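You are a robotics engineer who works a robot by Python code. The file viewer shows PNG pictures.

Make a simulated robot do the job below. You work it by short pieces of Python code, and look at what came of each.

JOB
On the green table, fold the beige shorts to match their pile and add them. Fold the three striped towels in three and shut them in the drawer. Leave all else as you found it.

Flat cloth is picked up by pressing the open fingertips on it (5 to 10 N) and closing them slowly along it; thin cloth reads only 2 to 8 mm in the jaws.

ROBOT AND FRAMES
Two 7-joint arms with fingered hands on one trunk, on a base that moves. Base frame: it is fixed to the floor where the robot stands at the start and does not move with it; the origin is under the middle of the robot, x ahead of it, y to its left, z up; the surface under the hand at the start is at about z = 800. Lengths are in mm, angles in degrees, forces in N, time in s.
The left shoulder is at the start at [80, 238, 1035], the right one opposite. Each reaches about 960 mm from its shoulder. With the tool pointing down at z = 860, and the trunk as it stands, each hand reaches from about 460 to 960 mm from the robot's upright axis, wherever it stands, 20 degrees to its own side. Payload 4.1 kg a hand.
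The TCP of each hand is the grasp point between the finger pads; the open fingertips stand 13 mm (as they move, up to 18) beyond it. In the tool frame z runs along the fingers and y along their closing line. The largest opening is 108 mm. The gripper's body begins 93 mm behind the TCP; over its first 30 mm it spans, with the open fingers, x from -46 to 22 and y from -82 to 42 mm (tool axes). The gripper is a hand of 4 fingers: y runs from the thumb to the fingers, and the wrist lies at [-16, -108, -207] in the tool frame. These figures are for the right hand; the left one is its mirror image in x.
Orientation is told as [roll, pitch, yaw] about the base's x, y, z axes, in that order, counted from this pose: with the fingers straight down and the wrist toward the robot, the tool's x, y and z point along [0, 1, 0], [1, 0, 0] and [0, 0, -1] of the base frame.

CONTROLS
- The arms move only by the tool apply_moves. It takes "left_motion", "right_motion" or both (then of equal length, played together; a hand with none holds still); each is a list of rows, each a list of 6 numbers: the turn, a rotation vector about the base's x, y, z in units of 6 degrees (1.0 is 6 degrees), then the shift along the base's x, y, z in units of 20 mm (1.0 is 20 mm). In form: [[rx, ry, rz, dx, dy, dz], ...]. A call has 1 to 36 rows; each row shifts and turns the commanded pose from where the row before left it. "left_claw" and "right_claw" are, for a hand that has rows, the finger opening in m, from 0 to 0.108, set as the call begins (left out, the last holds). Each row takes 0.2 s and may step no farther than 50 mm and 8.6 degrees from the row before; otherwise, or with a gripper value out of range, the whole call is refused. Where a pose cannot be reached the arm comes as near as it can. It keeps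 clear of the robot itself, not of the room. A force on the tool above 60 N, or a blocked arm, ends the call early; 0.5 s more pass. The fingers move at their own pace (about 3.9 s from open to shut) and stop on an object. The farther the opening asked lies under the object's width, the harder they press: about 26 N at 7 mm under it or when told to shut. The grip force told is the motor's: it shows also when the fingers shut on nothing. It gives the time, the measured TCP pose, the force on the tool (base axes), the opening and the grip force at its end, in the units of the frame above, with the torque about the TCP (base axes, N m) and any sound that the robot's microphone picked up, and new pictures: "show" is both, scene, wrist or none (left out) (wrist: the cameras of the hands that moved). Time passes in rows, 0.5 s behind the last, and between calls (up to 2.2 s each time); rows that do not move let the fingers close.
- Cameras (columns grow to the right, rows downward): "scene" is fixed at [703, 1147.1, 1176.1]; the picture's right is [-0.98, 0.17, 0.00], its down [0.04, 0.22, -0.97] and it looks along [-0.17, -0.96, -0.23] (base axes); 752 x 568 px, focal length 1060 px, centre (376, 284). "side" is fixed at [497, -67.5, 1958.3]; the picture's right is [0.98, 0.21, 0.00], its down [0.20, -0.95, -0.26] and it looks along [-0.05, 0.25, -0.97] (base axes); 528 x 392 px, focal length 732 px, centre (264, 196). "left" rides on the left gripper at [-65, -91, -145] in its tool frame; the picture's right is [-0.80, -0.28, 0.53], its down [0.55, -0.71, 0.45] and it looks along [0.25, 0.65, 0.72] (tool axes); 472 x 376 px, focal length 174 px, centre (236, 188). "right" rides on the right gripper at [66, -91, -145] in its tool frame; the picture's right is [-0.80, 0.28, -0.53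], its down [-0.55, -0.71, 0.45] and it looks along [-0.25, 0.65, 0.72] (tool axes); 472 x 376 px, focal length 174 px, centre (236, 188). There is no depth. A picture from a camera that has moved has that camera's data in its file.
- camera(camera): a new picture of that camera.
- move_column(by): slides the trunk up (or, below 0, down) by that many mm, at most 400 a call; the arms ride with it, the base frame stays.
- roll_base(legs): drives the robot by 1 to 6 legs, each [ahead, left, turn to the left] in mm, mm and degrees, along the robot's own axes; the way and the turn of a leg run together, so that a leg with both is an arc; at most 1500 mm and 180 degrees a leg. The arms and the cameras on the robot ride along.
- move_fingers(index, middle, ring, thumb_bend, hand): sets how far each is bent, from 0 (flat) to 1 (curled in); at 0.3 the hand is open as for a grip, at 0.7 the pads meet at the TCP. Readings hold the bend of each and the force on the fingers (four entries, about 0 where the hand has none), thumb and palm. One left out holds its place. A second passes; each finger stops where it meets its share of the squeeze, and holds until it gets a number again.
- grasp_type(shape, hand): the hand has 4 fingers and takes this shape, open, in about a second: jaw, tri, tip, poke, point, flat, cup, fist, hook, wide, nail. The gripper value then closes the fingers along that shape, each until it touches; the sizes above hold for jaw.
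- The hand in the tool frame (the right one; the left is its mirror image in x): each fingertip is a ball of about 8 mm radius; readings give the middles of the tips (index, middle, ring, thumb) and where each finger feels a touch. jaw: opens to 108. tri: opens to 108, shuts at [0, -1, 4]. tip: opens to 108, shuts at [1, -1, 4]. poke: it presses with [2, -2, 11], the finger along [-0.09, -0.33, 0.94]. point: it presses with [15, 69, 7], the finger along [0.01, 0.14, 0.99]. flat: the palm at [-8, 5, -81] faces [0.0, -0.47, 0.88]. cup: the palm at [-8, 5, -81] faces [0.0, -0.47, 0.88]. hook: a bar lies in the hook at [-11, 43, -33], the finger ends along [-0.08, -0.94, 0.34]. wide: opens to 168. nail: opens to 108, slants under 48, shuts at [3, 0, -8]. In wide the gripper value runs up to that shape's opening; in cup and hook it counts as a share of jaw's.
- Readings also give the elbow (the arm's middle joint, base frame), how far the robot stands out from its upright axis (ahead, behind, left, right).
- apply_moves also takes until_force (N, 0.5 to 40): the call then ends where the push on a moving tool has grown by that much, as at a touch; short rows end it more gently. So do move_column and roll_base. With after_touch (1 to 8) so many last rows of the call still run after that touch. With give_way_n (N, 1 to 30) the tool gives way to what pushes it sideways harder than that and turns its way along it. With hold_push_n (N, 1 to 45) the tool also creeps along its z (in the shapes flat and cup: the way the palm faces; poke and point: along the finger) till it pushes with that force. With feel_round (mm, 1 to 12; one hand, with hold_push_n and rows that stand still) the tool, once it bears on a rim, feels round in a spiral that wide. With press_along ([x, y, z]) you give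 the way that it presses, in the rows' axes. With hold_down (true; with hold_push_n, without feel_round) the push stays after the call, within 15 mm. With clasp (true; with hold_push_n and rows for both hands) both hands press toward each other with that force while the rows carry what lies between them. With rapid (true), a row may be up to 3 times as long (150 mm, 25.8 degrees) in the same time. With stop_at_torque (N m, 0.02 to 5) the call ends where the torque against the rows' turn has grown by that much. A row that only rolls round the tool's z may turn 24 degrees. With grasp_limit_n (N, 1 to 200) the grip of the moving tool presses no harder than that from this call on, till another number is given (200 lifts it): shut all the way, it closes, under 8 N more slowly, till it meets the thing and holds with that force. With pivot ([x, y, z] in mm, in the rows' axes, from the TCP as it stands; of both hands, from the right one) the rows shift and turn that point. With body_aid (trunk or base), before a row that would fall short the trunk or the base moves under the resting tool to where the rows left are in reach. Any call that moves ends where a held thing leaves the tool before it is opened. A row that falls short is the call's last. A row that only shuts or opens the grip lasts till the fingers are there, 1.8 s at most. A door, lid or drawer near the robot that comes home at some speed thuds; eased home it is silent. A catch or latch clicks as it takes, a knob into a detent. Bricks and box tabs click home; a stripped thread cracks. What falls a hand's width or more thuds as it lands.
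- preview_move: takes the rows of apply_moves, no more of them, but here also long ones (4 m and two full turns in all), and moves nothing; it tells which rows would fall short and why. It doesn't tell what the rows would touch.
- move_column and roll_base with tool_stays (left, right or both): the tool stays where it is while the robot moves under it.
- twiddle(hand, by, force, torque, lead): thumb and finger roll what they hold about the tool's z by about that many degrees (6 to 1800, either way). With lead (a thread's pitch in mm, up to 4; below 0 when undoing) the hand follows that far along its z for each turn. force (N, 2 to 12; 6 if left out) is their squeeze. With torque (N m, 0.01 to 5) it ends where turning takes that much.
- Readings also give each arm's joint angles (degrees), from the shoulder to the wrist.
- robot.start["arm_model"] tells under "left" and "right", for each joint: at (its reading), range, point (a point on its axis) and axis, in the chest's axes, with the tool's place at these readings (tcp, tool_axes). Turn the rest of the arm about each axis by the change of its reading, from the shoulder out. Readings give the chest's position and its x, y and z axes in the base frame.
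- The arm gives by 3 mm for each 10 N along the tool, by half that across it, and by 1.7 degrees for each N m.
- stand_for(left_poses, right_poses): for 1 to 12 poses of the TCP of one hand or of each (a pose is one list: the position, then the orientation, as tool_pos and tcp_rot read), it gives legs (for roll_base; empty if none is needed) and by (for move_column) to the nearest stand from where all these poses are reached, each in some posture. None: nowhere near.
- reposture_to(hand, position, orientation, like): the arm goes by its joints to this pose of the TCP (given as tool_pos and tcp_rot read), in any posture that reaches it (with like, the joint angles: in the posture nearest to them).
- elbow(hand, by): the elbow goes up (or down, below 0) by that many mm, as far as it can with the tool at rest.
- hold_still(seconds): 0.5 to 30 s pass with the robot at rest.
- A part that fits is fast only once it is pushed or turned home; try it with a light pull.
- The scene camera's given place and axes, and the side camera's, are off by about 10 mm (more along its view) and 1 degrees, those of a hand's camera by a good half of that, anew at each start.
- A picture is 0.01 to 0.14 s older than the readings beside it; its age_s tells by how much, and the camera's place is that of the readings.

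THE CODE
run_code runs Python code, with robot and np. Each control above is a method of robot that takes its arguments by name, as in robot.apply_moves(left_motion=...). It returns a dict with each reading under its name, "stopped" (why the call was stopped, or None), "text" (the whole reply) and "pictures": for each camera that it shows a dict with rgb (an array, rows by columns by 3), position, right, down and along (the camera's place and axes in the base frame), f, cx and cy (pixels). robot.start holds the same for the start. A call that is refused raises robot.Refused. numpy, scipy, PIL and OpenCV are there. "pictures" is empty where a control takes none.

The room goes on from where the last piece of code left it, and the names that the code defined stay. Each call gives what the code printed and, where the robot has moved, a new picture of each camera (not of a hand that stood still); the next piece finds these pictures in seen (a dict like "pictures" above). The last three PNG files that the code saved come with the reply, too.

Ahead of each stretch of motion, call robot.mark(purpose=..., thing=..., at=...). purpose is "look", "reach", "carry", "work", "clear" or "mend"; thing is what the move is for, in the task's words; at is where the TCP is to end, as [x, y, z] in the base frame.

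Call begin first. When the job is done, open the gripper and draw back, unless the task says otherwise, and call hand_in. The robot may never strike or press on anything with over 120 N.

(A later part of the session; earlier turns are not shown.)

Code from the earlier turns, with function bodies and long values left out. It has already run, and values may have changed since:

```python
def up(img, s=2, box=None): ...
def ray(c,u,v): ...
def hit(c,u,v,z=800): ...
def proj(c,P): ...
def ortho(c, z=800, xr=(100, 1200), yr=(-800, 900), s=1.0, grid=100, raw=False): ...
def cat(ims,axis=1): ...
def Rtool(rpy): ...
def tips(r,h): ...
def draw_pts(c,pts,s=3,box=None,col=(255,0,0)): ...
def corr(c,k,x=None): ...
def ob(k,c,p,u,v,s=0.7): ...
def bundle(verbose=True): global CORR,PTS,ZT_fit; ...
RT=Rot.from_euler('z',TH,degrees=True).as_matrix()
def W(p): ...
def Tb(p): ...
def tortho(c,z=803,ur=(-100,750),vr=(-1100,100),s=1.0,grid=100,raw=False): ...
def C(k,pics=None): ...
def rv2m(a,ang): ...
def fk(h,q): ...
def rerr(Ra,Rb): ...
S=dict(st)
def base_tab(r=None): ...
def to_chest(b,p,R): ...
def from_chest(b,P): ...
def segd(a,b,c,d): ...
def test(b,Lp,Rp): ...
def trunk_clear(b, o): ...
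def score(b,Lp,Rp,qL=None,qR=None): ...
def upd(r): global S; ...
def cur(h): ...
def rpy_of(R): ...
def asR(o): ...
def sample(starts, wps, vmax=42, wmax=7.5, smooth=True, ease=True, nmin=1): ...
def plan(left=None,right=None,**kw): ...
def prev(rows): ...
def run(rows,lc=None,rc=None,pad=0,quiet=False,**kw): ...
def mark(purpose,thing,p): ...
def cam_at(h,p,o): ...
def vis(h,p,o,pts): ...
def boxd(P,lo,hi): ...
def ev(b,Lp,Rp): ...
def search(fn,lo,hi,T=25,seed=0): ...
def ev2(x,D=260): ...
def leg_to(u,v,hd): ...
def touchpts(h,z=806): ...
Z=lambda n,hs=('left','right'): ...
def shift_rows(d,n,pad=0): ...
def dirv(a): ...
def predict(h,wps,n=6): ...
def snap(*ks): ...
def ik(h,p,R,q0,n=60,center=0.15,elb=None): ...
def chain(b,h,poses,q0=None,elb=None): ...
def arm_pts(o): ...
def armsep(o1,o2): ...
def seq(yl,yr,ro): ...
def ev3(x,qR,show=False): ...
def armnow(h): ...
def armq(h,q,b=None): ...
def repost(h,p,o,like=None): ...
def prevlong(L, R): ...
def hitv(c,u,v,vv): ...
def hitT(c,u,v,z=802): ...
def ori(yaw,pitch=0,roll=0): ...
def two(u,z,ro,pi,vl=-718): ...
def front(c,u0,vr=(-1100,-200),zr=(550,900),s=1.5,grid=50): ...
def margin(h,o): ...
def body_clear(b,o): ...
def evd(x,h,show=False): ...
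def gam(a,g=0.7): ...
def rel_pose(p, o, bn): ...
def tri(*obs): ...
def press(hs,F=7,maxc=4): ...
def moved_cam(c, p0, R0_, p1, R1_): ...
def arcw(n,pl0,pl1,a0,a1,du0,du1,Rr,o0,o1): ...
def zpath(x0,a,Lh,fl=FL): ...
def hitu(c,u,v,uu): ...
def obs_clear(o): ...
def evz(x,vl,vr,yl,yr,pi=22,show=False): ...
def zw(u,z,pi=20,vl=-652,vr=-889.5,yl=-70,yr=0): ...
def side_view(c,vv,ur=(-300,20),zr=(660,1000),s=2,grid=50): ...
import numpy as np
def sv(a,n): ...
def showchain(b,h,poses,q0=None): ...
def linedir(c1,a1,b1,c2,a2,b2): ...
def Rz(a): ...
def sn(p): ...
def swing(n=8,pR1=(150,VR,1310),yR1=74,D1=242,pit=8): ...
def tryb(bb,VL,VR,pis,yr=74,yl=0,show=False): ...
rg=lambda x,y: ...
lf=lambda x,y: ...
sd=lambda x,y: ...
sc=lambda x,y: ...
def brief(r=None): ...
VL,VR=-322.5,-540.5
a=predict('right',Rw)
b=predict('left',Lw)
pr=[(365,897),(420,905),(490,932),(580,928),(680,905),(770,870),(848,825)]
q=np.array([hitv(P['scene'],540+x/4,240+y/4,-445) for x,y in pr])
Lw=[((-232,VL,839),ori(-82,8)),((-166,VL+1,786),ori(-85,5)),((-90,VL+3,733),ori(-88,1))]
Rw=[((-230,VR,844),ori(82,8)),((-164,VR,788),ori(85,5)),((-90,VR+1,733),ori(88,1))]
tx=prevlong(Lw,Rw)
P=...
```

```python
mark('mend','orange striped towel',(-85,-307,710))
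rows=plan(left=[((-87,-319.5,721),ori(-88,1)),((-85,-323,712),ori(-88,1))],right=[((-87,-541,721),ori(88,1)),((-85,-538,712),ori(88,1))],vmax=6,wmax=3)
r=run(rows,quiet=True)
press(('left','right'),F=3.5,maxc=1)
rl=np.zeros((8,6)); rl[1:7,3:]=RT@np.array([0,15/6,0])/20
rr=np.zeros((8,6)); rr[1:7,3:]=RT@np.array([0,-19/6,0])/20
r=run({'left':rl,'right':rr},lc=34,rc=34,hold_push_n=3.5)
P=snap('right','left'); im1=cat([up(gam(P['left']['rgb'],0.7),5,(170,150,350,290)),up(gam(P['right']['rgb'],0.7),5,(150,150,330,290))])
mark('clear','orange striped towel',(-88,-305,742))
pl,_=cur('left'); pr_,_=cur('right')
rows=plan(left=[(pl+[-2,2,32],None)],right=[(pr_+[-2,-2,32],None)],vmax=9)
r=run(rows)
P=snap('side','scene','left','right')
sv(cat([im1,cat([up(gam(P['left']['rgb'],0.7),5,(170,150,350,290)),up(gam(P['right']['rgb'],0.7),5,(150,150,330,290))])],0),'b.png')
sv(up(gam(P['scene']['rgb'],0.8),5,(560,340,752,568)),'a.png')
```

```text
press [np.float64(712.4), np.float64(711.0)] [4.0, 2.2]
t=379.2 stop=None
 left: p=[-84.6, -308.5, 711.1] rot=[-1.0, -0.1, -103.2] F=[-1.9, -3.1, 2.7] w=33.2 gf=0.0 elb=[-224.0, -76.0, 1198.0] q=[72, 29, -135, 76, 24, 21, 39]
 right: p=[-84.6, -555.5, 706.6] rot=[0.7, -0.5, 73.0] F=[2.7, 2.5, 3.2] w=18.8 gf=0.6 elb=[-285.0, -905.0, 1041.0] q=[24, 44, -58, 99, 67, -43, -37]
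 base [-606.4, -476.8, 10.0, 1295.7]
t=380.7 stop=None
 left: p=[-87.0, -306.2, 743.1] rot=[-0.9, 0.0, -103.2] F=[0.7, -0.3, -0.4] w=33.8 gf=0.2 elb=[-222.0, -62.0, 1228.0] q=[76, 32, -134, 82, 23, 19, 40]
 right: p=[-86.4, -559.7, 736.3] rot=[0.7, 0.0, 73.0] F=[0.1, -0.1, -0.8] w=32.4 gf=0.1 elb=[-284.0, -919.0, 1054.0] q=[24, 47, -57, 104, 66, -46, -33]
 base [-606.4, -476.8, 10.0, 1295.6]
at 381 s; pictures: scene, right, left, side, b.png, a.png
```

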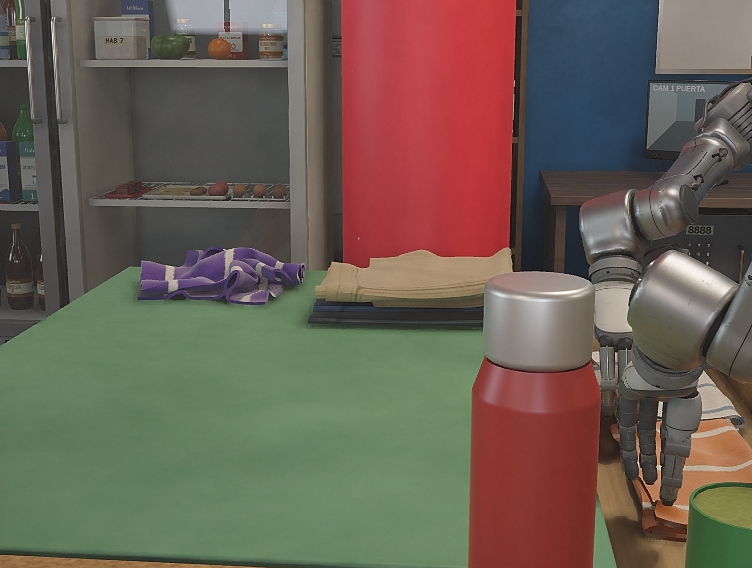

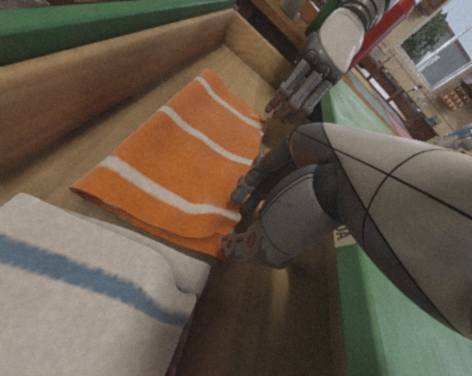

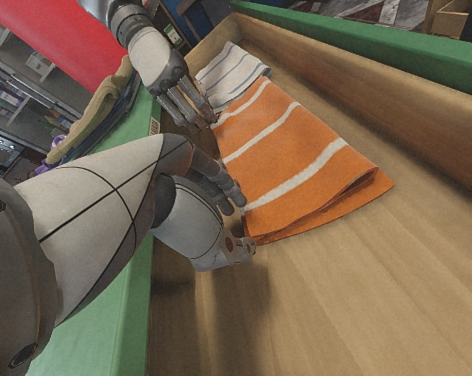

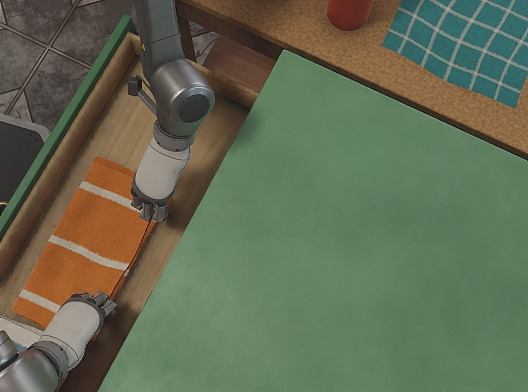

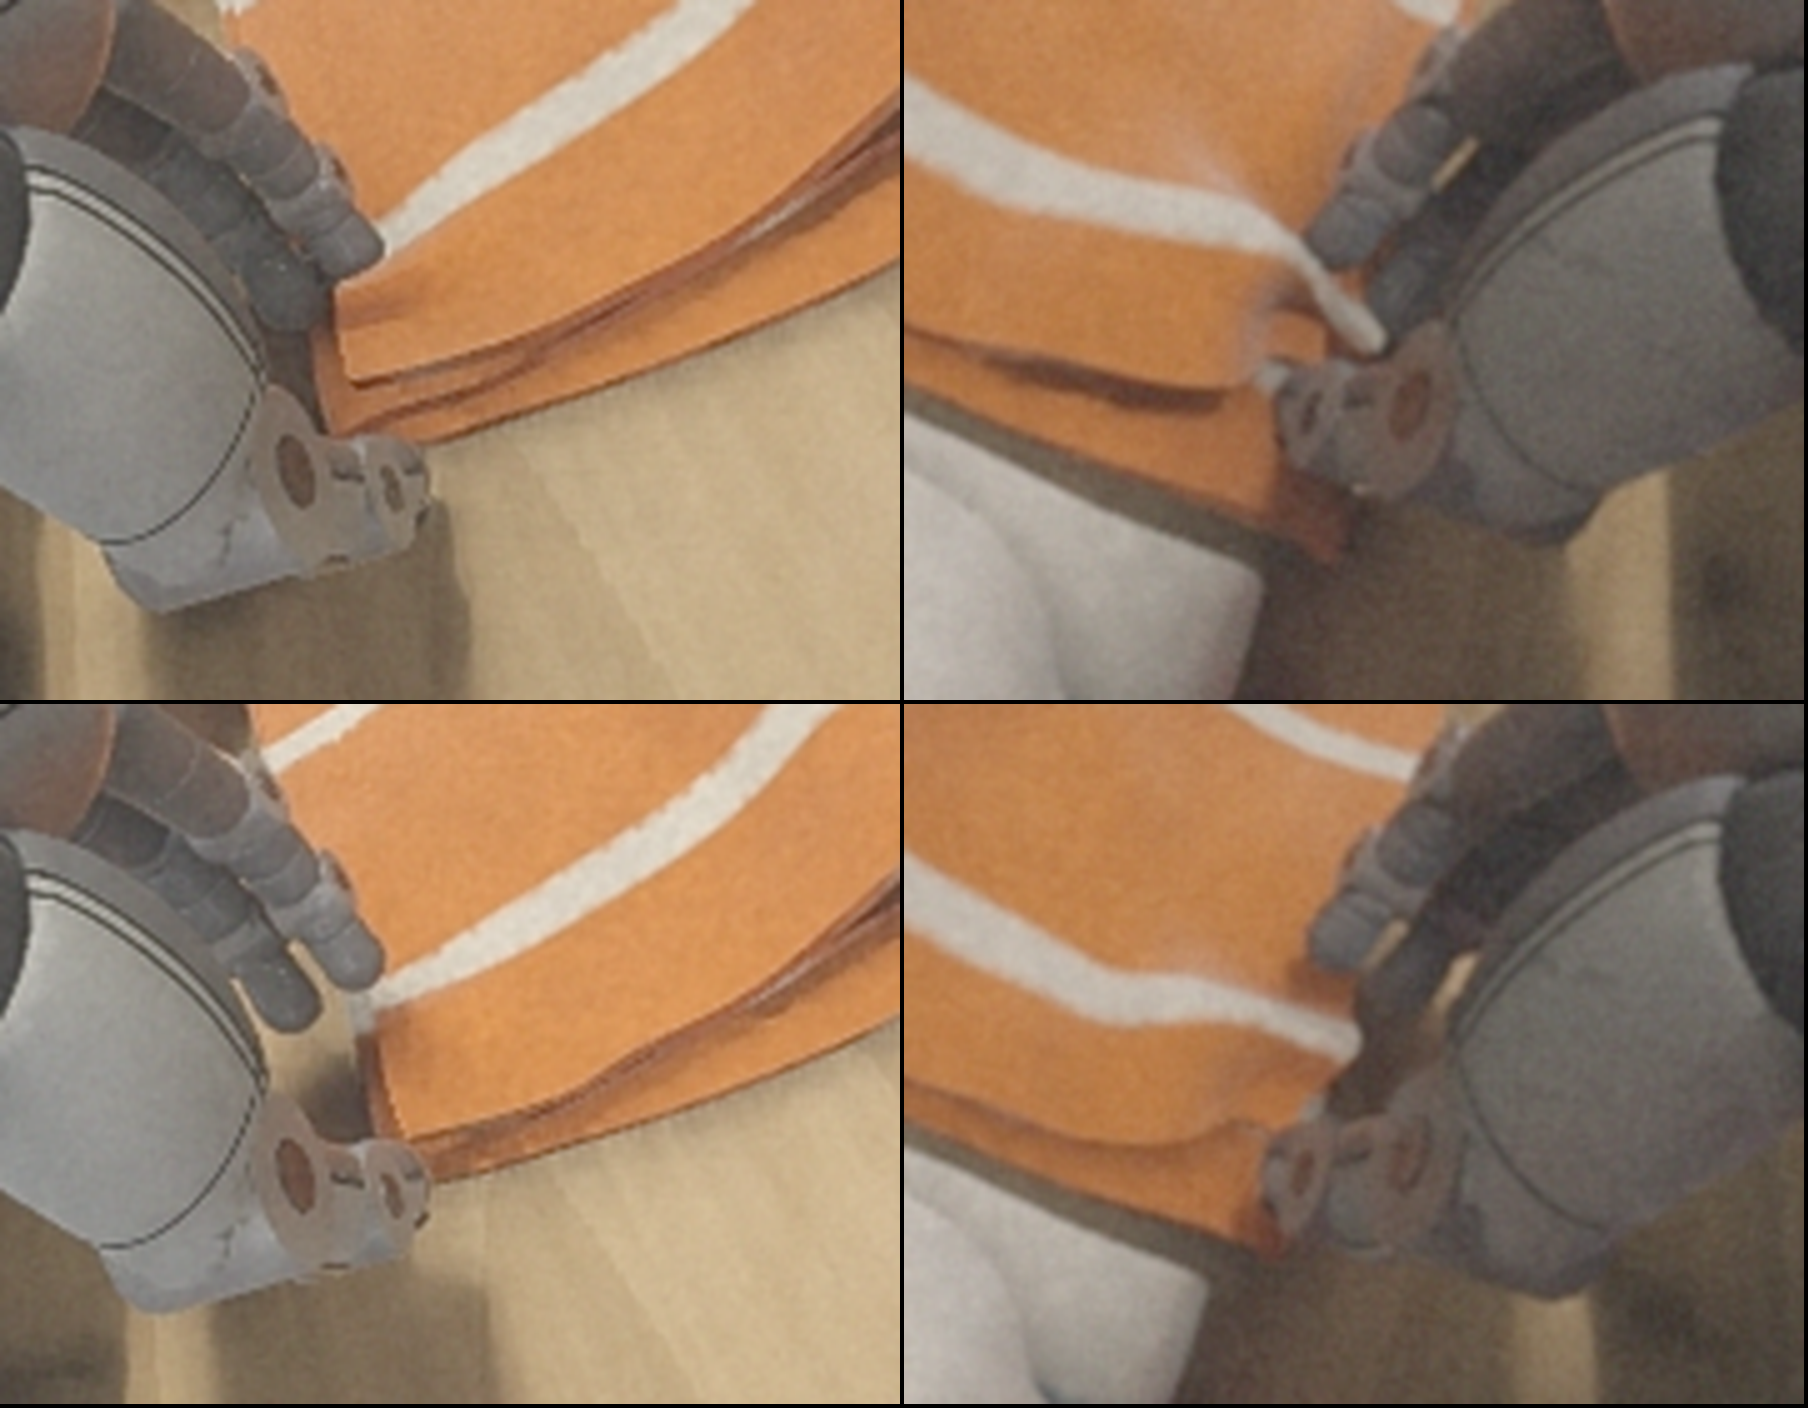

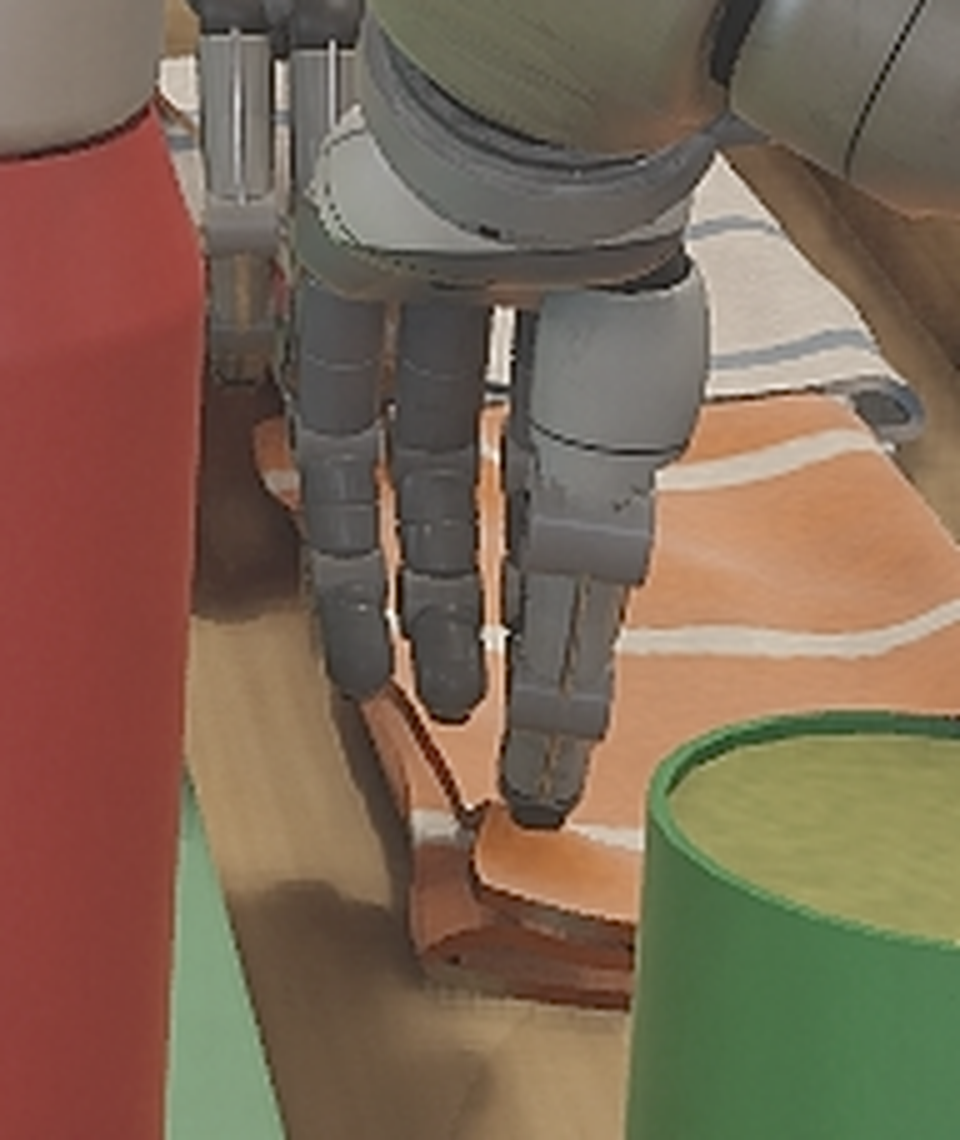

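```python
Lw=[((-90,-306,800),ori(-80,1)),((-80,-315,880),ori(-50,1)),((-55,-325,945),ori(-15,0))]
Rw=[((-92,-562,795),ori(83,1)),((-98,-578,878),ori(60,1)),((-100,-595,945),ori(36,1))]
a=predict('right',Rw); b=predict('left',Lw)
tx=prevlong(Lw,Rw); print(tx)
if 'short' not in tx:
    mark('clear','orange striped towel',Lw[-1][0])
    r=run(plan(left=Lw,right=Rw,vmax=32,wmax=7.5),lc=30,rc=20)
    P=snap('side','scene','left','right')
    sv(up(gam(P['scene']['rgb'],0.8),5,(580,340,752,568)),'a.png')
    sv(tortho(P['side'],700,(-290,-20),(-700,-240),2.4,50),'b.png')
    sv(cat([tortho(P['right'],700,(-290,-20),(-700,-240),2,50),tortho(P['left'],700,(-290,-20),(-700,-240),2,50)]),'c.png')
```

```text
right (-92, -562, 795) err 0 elbow [-291. -937. 1071.] wrist [ -85. -671. 1002.] obs 387 q [ 24.  51. -53. 113.  62. -49. -21.]
right (-98, -578, 878) err 0 elbow [-328. -962. 1070.] wrist [-134. -680. 1086.] obs 409 q [ 17.  53. -44. 128.  43. -59.  12.]
right (-100, -595, 945) err 0 elbow [-334. -959. 1062.] wrist [-174. -672. 1153.] obs 421 q [ 15.  52. -38. 139.  29. -77.  40.]
left (-90, -306, 800) err 0 elbow [-234.  -29. 1265.] wrist [ -89. -197. 1007.] obs 239 q [  79.   39. -130.   92.   19.   11.   50.]
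left (-80, -315, 880) err 0 elbow [-273.   26. 1276.] wrist [-133. -222. 1088.] obs 291 q [  76.   50. -113.  112.   24.  -22.   63.]
left (-55, -325, 945) err 0 elbow [-275.   22. 1249.] wrist [-155. -281. 1152.] obs 314 q [ 71.  48. -96. 121.  26. -59.  86.]
every row is in reach
t=383.6 stop=None
 left: p=[-54.2, -324.8, 945.4] rot=[0.3, 0.1, -30.2] F=[-0.1, -0.3, -0.1] w=29.6 gf=0.1 elb=[-270.0, 20.0, 1265.0] q=[74, 49, -100, 123, 25, -58, 89]
 right: p=[-99.9, -594.7, 945.2] rot=[0.7, 1.0, 20.9] F=[0.7, 0.2, -0.2] w=19.0 gf=0.1 elb=[-336.0, -956.0, 1052.0] q=[14, 50, -37, 140, 28, -79, 39]
 base [-606.4, -476.8, 10.0, 1295.6]
at 384 s; pictures: scene, right, left, side, a.png, b.png, c.png
```

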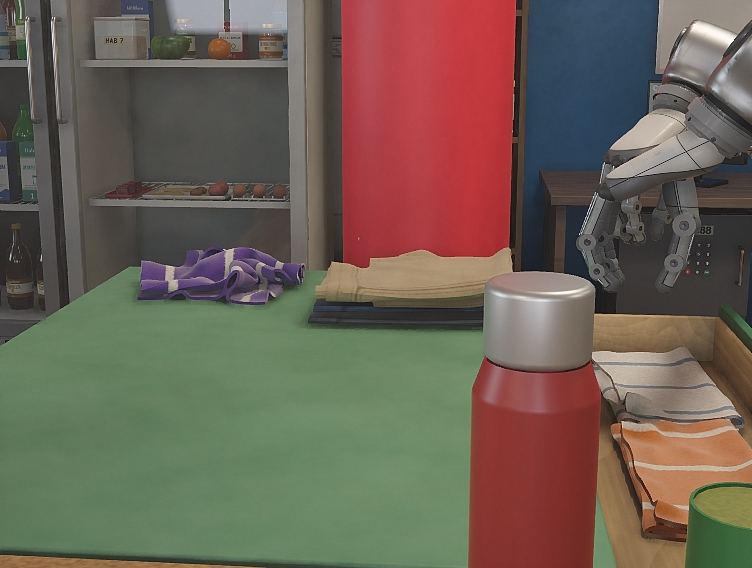

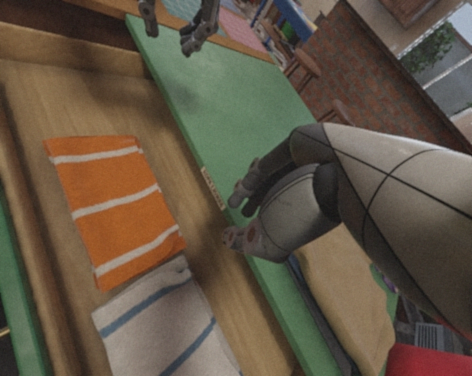

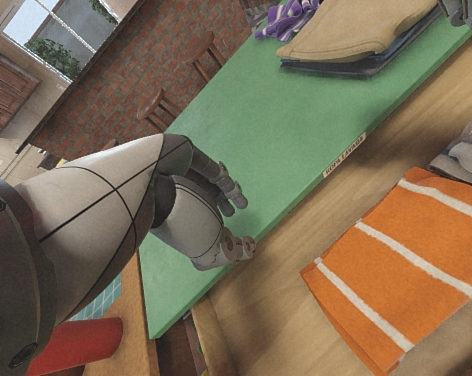

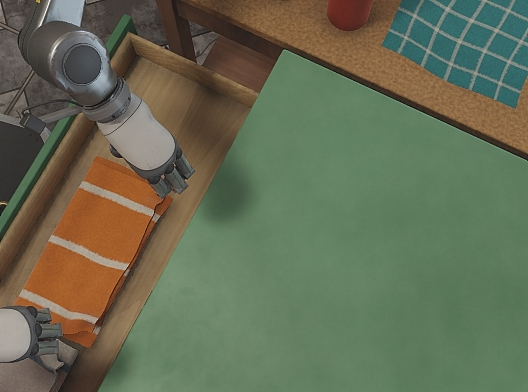

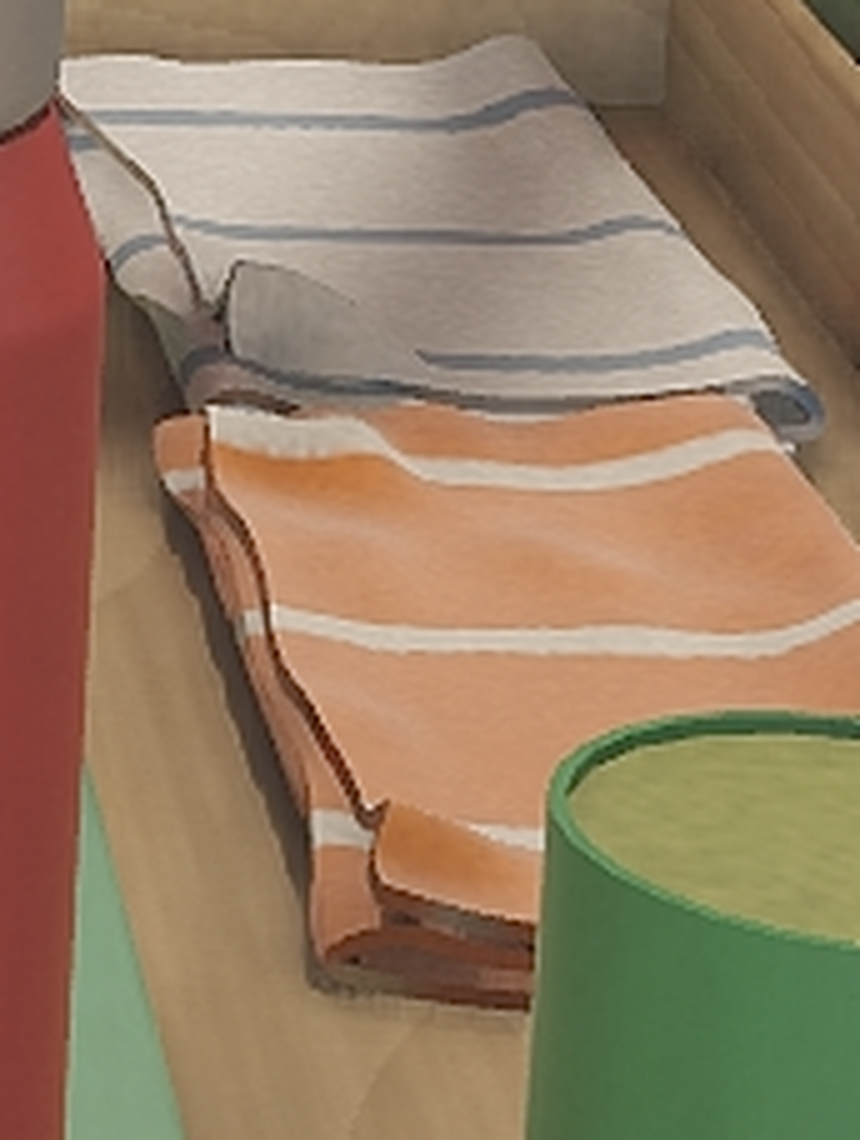

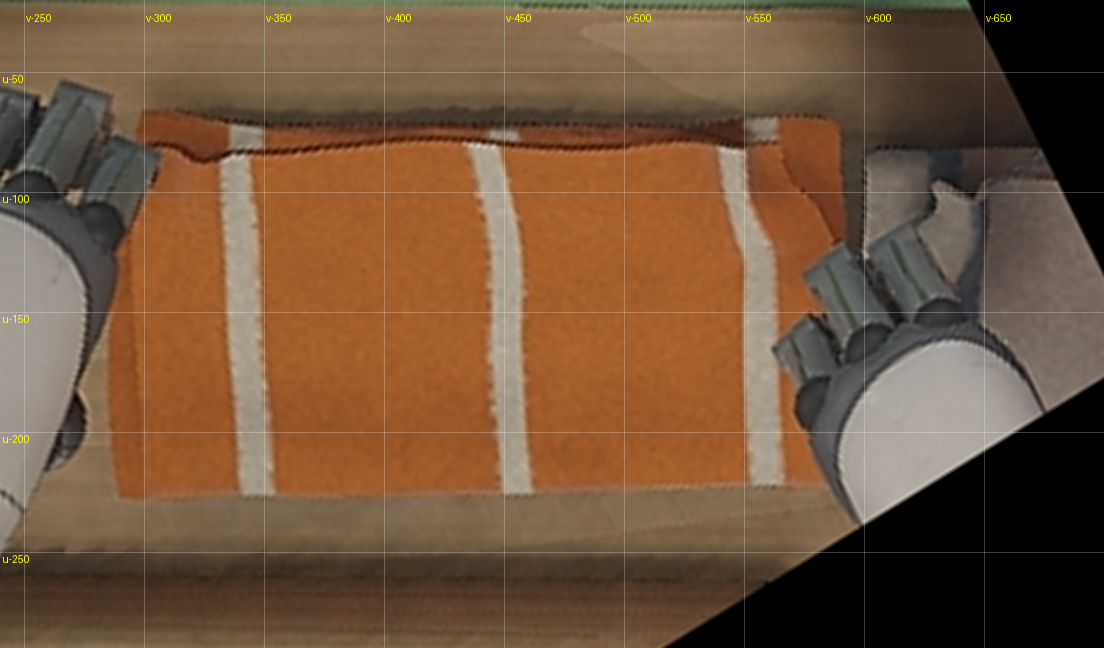

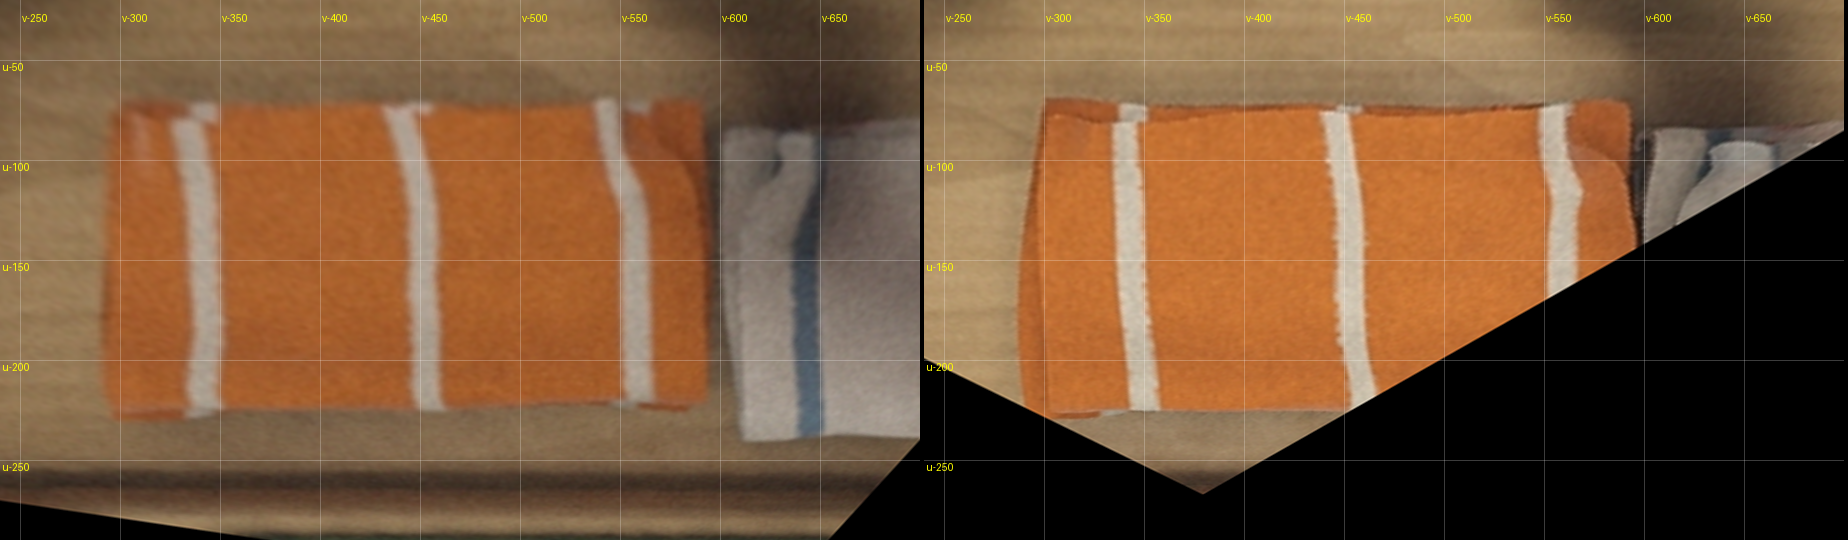

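```python
for b0 in [(-385,-630,-18),(-385,-600,-18)]:
    print(b0)
    b=np.array([*b0,1295.])
    o=showchain(b,'left',[((169,-755,945),ori(-43,0)),((330,-765,930),ori(-15,0)),((424,-778,816),ori(0,0))])
    b=np.array([*b0,1415.])
    o2=showchain(b,'left',[((424,-778,936),ori(0,0)),((470,-700,1120),ori(-20,0)),((400,-560,1255),ori(-42,0)),((300,-470,1365),ori(-68,0)),((280,-470,1365),ori(-120,0))],o[-1][0])
    o3=showchain(b,'right',[((1,-975,1065),ori(8,0)),((100,-850,1100),ori(0,0,35)),((190,-720,1122),ori(2,0,65)),((275,-620,1122),ori(2,0,82)),((280,-510,1122),Rz(-20)@ori(2,0,82))])
```

```text
(-385, -630, -18)
left [ 169 -755  945] err 0.0 elb [ 128. -333. 1200.] wr [ 101. -669. 1152.] obs 332 q [ 61.  47. -85. 122.  27. -65.  78.]
left [ 330 -765  930] err 0.0 elb [ 131. -397. 1175.] wr [ 230. -721. 1137.] obs 309 q [ 62.  37. -76.  93.  32. -70.  83.]
left [ 424 -778  816] err 0.0 elb [  92. -521. 1113.] wr [ 316. -762. 1023.] obs 276 q [ 59.  15. -72.  46.  28. -56.  80.]
left [ 424 -778  936] err 0.0 elb [  88. -523. 1227.] wr [ 316. -762. 1143.] obs 274 q [ 58.  14. -69.  46.  26. -57.  78.]
left [ 470 -700 1120] err 0.0 elb [ 141. -397. 1323.] wr [ 374. -648. 1327.] obs 386 q [ 65.  38. -62.  72.  47. -61.  50.]
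left [ 400 -560 1255] err 0.0 elb [  97. -227. 1418.] wr [ 330. -475. 1462.] obs 481 q [ 64.  68. -55. 100.  75. -61.  24.]
left [ 300 -470 1365] err 0.0 elb [  23. -146. 1485.] wr [ 274. -364. 1572.] obs 495 q [ 63.  86. -41. 108. 110. -69. -11.]
left [ 280 -470 1365] err 0.0 elb [  73. -199. 1486.] wr [ 348. -384. 1572.] obs 520 q [ 73.  76. -46.  89. 132. -96. -63.]
right [   1 -975 1065] err 0.0 elb [ -373. -1207.  1215.] wr [ -104. -1006.  1272.] obs 162 q [ 17.  58. -44. 140.  27. -71.  45.]
right [ 100 -850 1100] err 0.0 elb [ -288. -1157.  1169.] wr [  -8. -982. 1260.] obs 136 q [ 26.  43. -42. 128.  44. -59.  61.]
right [ 190 -720 1122] err 0.0 elb [ -218. -1067.  1125.] wr [  82. -916. 1191.] obs 145 q [ 30.  26. -43. 109.  56. -38.  58.]
right [ 275 -620 1122] err 0.0 elb [-134. -993. 1147.] wr [ 167. -828. 1131.] obs 188 q [ 41.  13. -49.  84.  82. -19.  42.]
right [ 280 -510 1122] err 0.0 elb [-196. -809. 1090.] wr [ 108. -668. 1131.] obs 379 q [ 25. -14. -44.  74.  -5. -16.  97.]
(-385, -600, -18)
left [ 169 -755  945] err 0.0 elb [ 134. -333. 1196.] wr [ 101. -669. 1152.] obs 332 q [ 63.  43. -86. 119.  28. -66.  78.]
left [ 330 -765  930] err 0.0 elb [ 132. -396. 1173.] wr [ 230. -721. 1137.] obs 309 q [ 63.  32. -77.  89.  33. -70.  83.]
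left [ 424 -778  816] err 0.0 elb [  82. -534. 1122.] wr [ 316. -762. 1023.] obs 276 q [ 62.   9. -75.  37.  32. -53.  79.]
left [ 424 -778  936] err 0.0 elb [  80. -535. 1239.] wr [ 316. -762. 1143.] obs 274 q [ 61.   9. -73.  37.  30. -53.  78.]
left [ 470 -700 1120] err 0.0 elb [ 143. -395. 1327.] wr [ 374. -648. 1327.] obs 388 q [ 67.  34. -64.  68.  47. -60.  51.]
left [ 400 -560 1255] err 0.0 elb [ 109. -217. 1418.] wr [ 330. -475. 1462.] obs 475 q [ 67.  65. -57.  99.  73. -61.  27.]
left [ 300 -470 1365] err 0.0 elb [  37. -130. 1486.] wr [ 274. -364. 1572.] obs 488 q [ 67.  84. -44. 109. 107. -68.  -7.]
left [ 280 -470 1365] err 0.0 elb [  84. -184. 1484.] wr [ 348. -384. 1572.] obs 510 q [ 74.  74. -47.  89. 130. -94. -60.]
right [   1 -975 1065] err 0.0 elb [ -391. -1184.  1227.] wr [ -104. -1006.  1272.] obs 162 q [ 15.  61. -40. 138.  31. -68.  42.]
right [ 100 -850 1100] err 0.0 elb [ -301. -1140.  1179.] wr [  -8. -982. 1260.] obs 136 q [ 25.  46. -39. 127.  48. -57.  57.]
right [ 190 -720 1122] err 0.0 elb [ -227. -1053.  1131.] wr [  82. -916. 1191.] obs 145 q [ 30.  28. -40. 108.  62. -39.  54.]
right [ 275 -620 1122] err 0.0 elb [-146. -969. 1139.] wr [ 167. -828. 1131.] obs 203 q [ 39.  14. -43.  85.  86. -25.  36.]
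right [ 280 -510 1122] err 0.0 elb [-199. -802. 1084.] wr [ 108. -668. 1131.] obs 379 q [ 25. -10. -44.  79.   2. -17.  92.]
at 384 s; pictures: none, as the robot has not moved
```

```python
mark('reach','purple striped towel',(385,-765,905))
leg=leg_to(-385,-615,-18); print(leg)
r=upd(robot.roll_base(legs=[leg])); brief(r)
if not r['stopped']:
    Lw=[((300,-755,935),ori(-18,0)),((385,-765,905),ori(0,0))]
    predict('left',Lw)
    tx=prevlong(Lw,None); print(tx)
    if 'short' not in tx:
        r=run(plan(left=Lw,vmax=38),lc=30)
        P=snap('side','scene','left','right')
        sv(up(gam(P['left']['rgb'],0.7),4,(180,40,472,320)),'a.png')
        sv(tortho(P['left'],806,(330,700),(-1040,-680),2.5,50),'b.png')
        sv(up(gam(P['scene']['rgb'],0.8),7,(130,230,320,320)),'c.png')
```

```text
[232.8, -123.7, -28.0]
t=386.3 stop=None
 left: p=[175.6, -738.4, 945.5] rot=[0.0, 0.3, -58.2] F=[1.0, -0.1, 0.5] w=29.6 gf=0.1 elb=[147.0, -332.0, 1265.0] q=[74, 49, -100, 123, 26, -58, 89]
 right: p=[8.6, -955.5, 945.8] rot=[0.7, 1.0, -7.0] F=[0.2, -0.6, -0.5] w=19.0 gf=0.3 elb=[-368.0, -1164.0, 1052.0] q=[14, 50, -37, 140, 29, -79, 39]
 base [-382.9, -616.9, -17.8, 1295.6]
left (300, -755, 935) err 0 elbow [ 150. -382. 1236.] wrist [ 202. -706. 1142.] obs 316 q [ 71.  40. -92. 100.  35. -65.  94.]
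left (385, -765, 905) err 0 elbow [ 142. -447. 1200.] wrist [ 277. -749. 1112.] obs 302 q [ 70.  29. -87.  76.  39. -67.  96.]
every row is in reach
t=388.1 stop=None
 left: p=[385.0, -765.6, 904.7] rot=[0.1, 0.0, -15.4] F=[-0.5, 0.0, 1.3] w=29.6 gf=0.0 elb=[149.0, -448.0, 1226.0] q=[74, 31, -94, 78, 42, -64, 101]
 right: p=[8.8, -955.9, 945.6] rot=[0.7, 1.0, -7.0] F=[0.4, -0.6, 0.3] w=19.0 gf=0.1 elb=[-368.0, -1163.0, 1053.0] q=[14, 50, -37, 140, 28, -79, 39]
 base [-382.9, -616.8, -17.8, 1296.1]
at 388 s; pictures: scene, right, left, side, a.png, b.png, c.png
```

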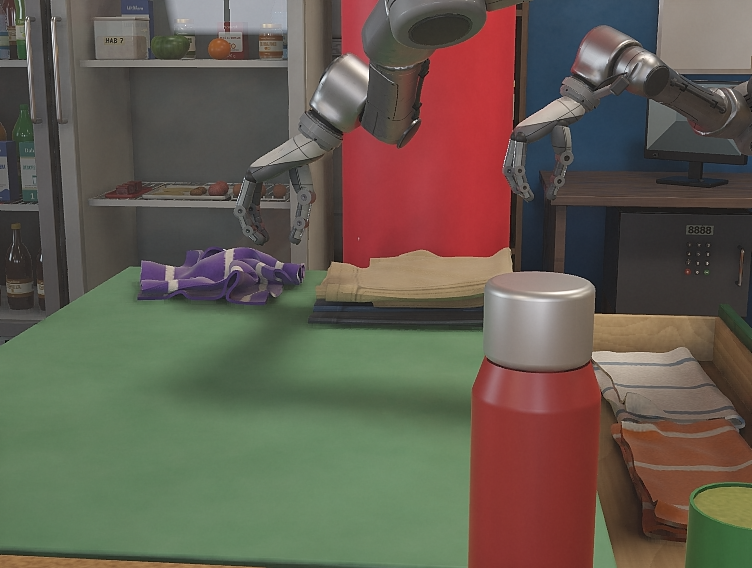

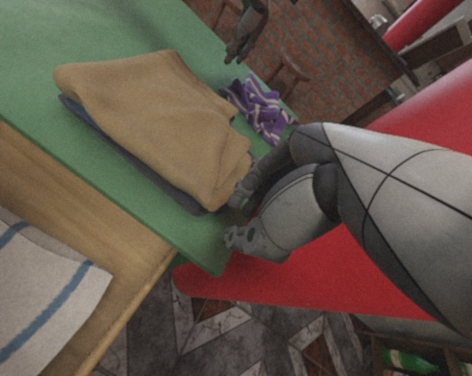

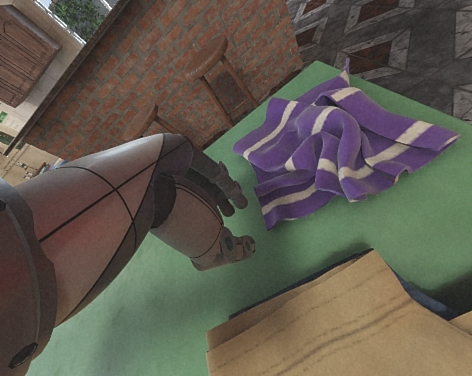

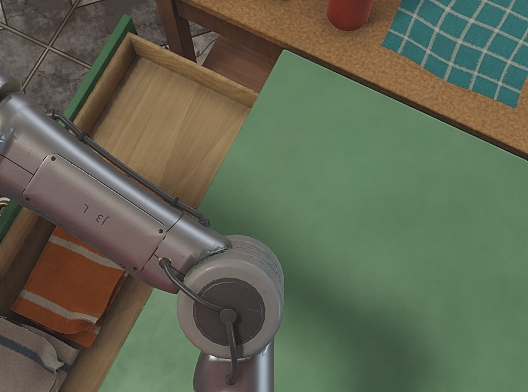

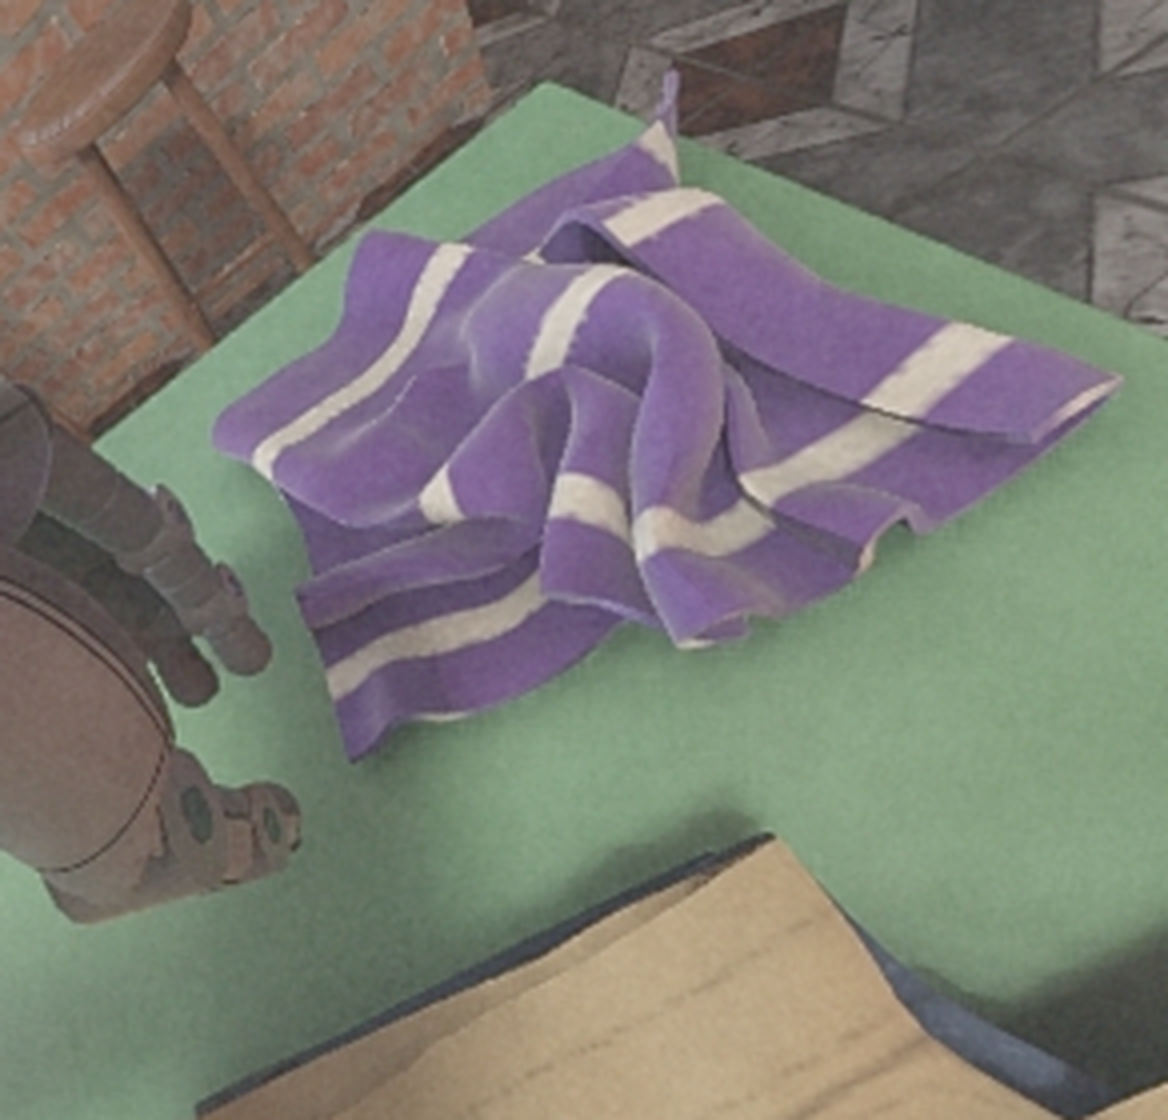

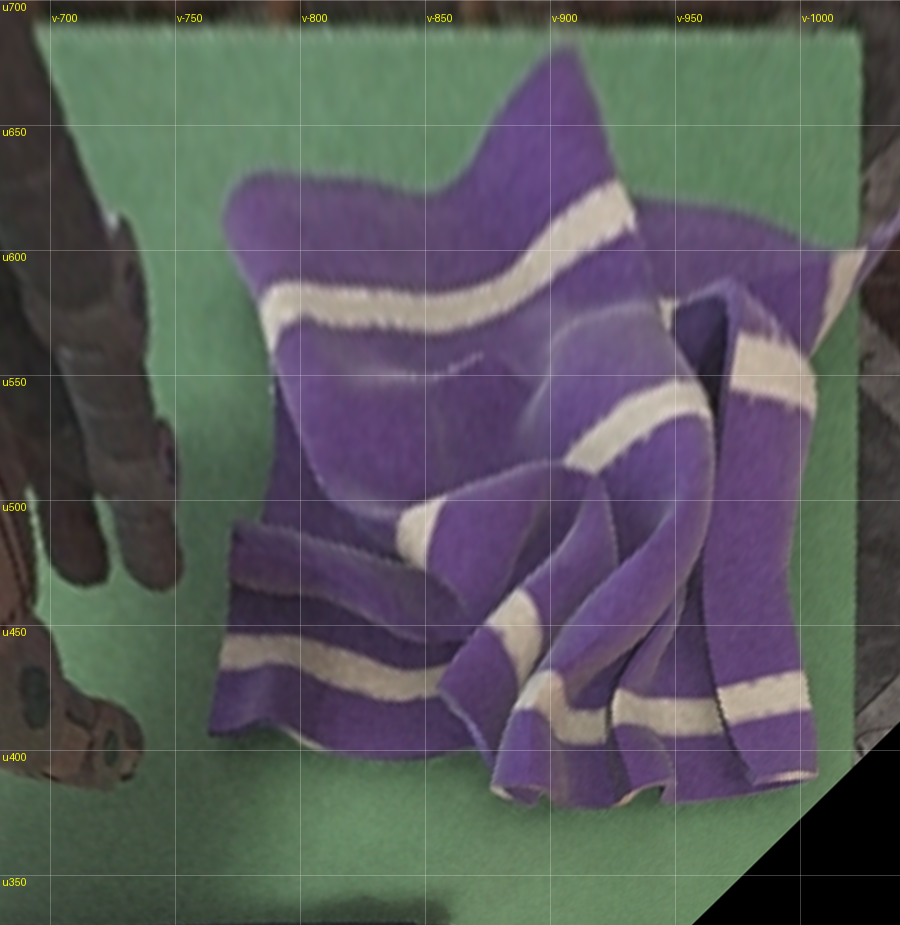

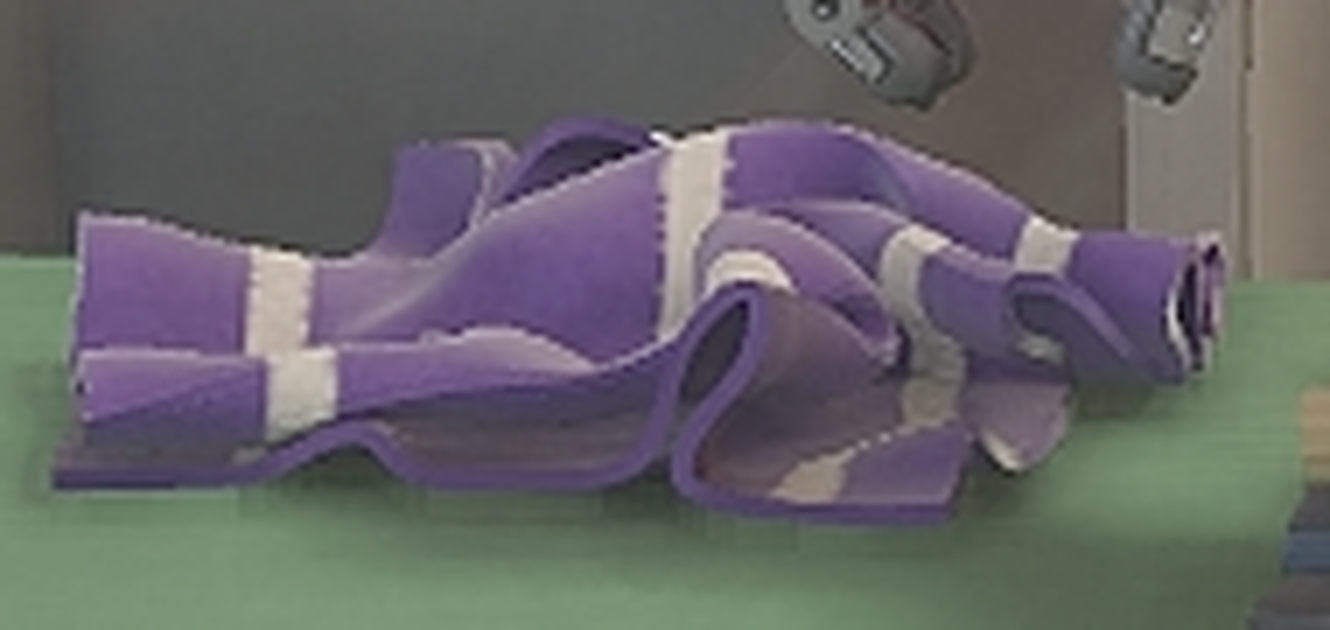

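```python
lf=lambda x,y:(P['left'],180+x/4,40+y/4); sc=lambda x,y:(P['scene'],130+x/7,230+y/7)
print('corner',tri(lf(352,760),sc(947,512)))
print('stripe end',tri(lf(333,683),sc(808,497)))
print('crest',tri(lf(300,592),sc(745,285)))
print('arch',tri(lf(400,718),sc(962,420)))
print([hitv(P['scene'],130+x/7,230+y/7,-768).round() for x,y in[(768,310),(675,470),(745,283)]])
print('near edge',[hitT(P['left'],180+x/4,40+y/4,z).round() for x,y,z in[(375,742,810),(400,718,818),(450,718,812),(520,698,805)]])
```

```text
corner (array([ 406.4, -764.5,  806.2]), [0.5, 0.5])
stripe end (array([ 437.5, -771.3,  807.3]), [1.1, 1.1])
crest (array([ 452.6, -785. ,  849.2]), [1.0, 1.0])
arch (array([ 406.6, -790. ,  819.2]), [1.1, 1.1])
[array([ 443., -768.,  847.]), array([ 464., -768.,  813.]), array([ 448., -768.,  853.])]
near edge [array([ 407., -776.,  810.]), array([ 406., -790.,  818.]), array([ 399., -804.,  812.]), array([ 396., -828.,  805.])]
at 388 s; pictures: none, as the robot has not moved
```

```python
mark('reach','purple striped towel',(426,-786,816))
Lw=[((394,-778,868),ori(-7,0)),((402,-782,838),ori(-10,0)),((420,-785,826),ori(-10,0)),((426,-786,819.5),ori(-10,0))]
tx=prevlong(Lw,None); print(tx)
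if 'short' not in tx:
    r=run(plan(left=Lw,vmax=16),quiet=True)
    press(('left',))
    brief()
    P=snap('left','scene')
    print(Tb(tips(S,'left')).round(1))
    sv(up(gam(P['left']['rgb'],0.7),6,(170,120,370,300)),'a.png')
    sv(up(gam(P['scene']['rgb'],0.8),8,(180,230,320,320)),'b.png')
```

```text
every row is in reach
press [np.float64(816.3)] [5.3]
t=391.1 stop=None
 left: p=[427.4, -786.2, 816.3] rot=[0.0, -0.1, -24.8] F=[-0.5, -0.5, 5.3] w=29.8 gf=0.1 elb=[120.0, -509.0, 1165.0] q=[68, 18, -98, 50, 44, -44, 86]
 right: p=[8.6, -956.0, 945.6] rot=[0.7, 1.0, -7.0] F=[0.3, 0.1, 0.0] w=19.0 gf=0.1 elb=[-368.0, -1163.0, 1053.0] q=[14, 50, -37, 140, 28, -79, 39]
 base [-382.9, -616.8, -17.8, 1296.5]
[[ 447.6 -798.1  812.4]
 [ 451.9 -780.4  813. ]
 [ 454.3 -762.6  817.3]
 [ 404.3 -781.7  813.6]]
at 391 s; pictures: scene, left, side, a.png, b.png
```

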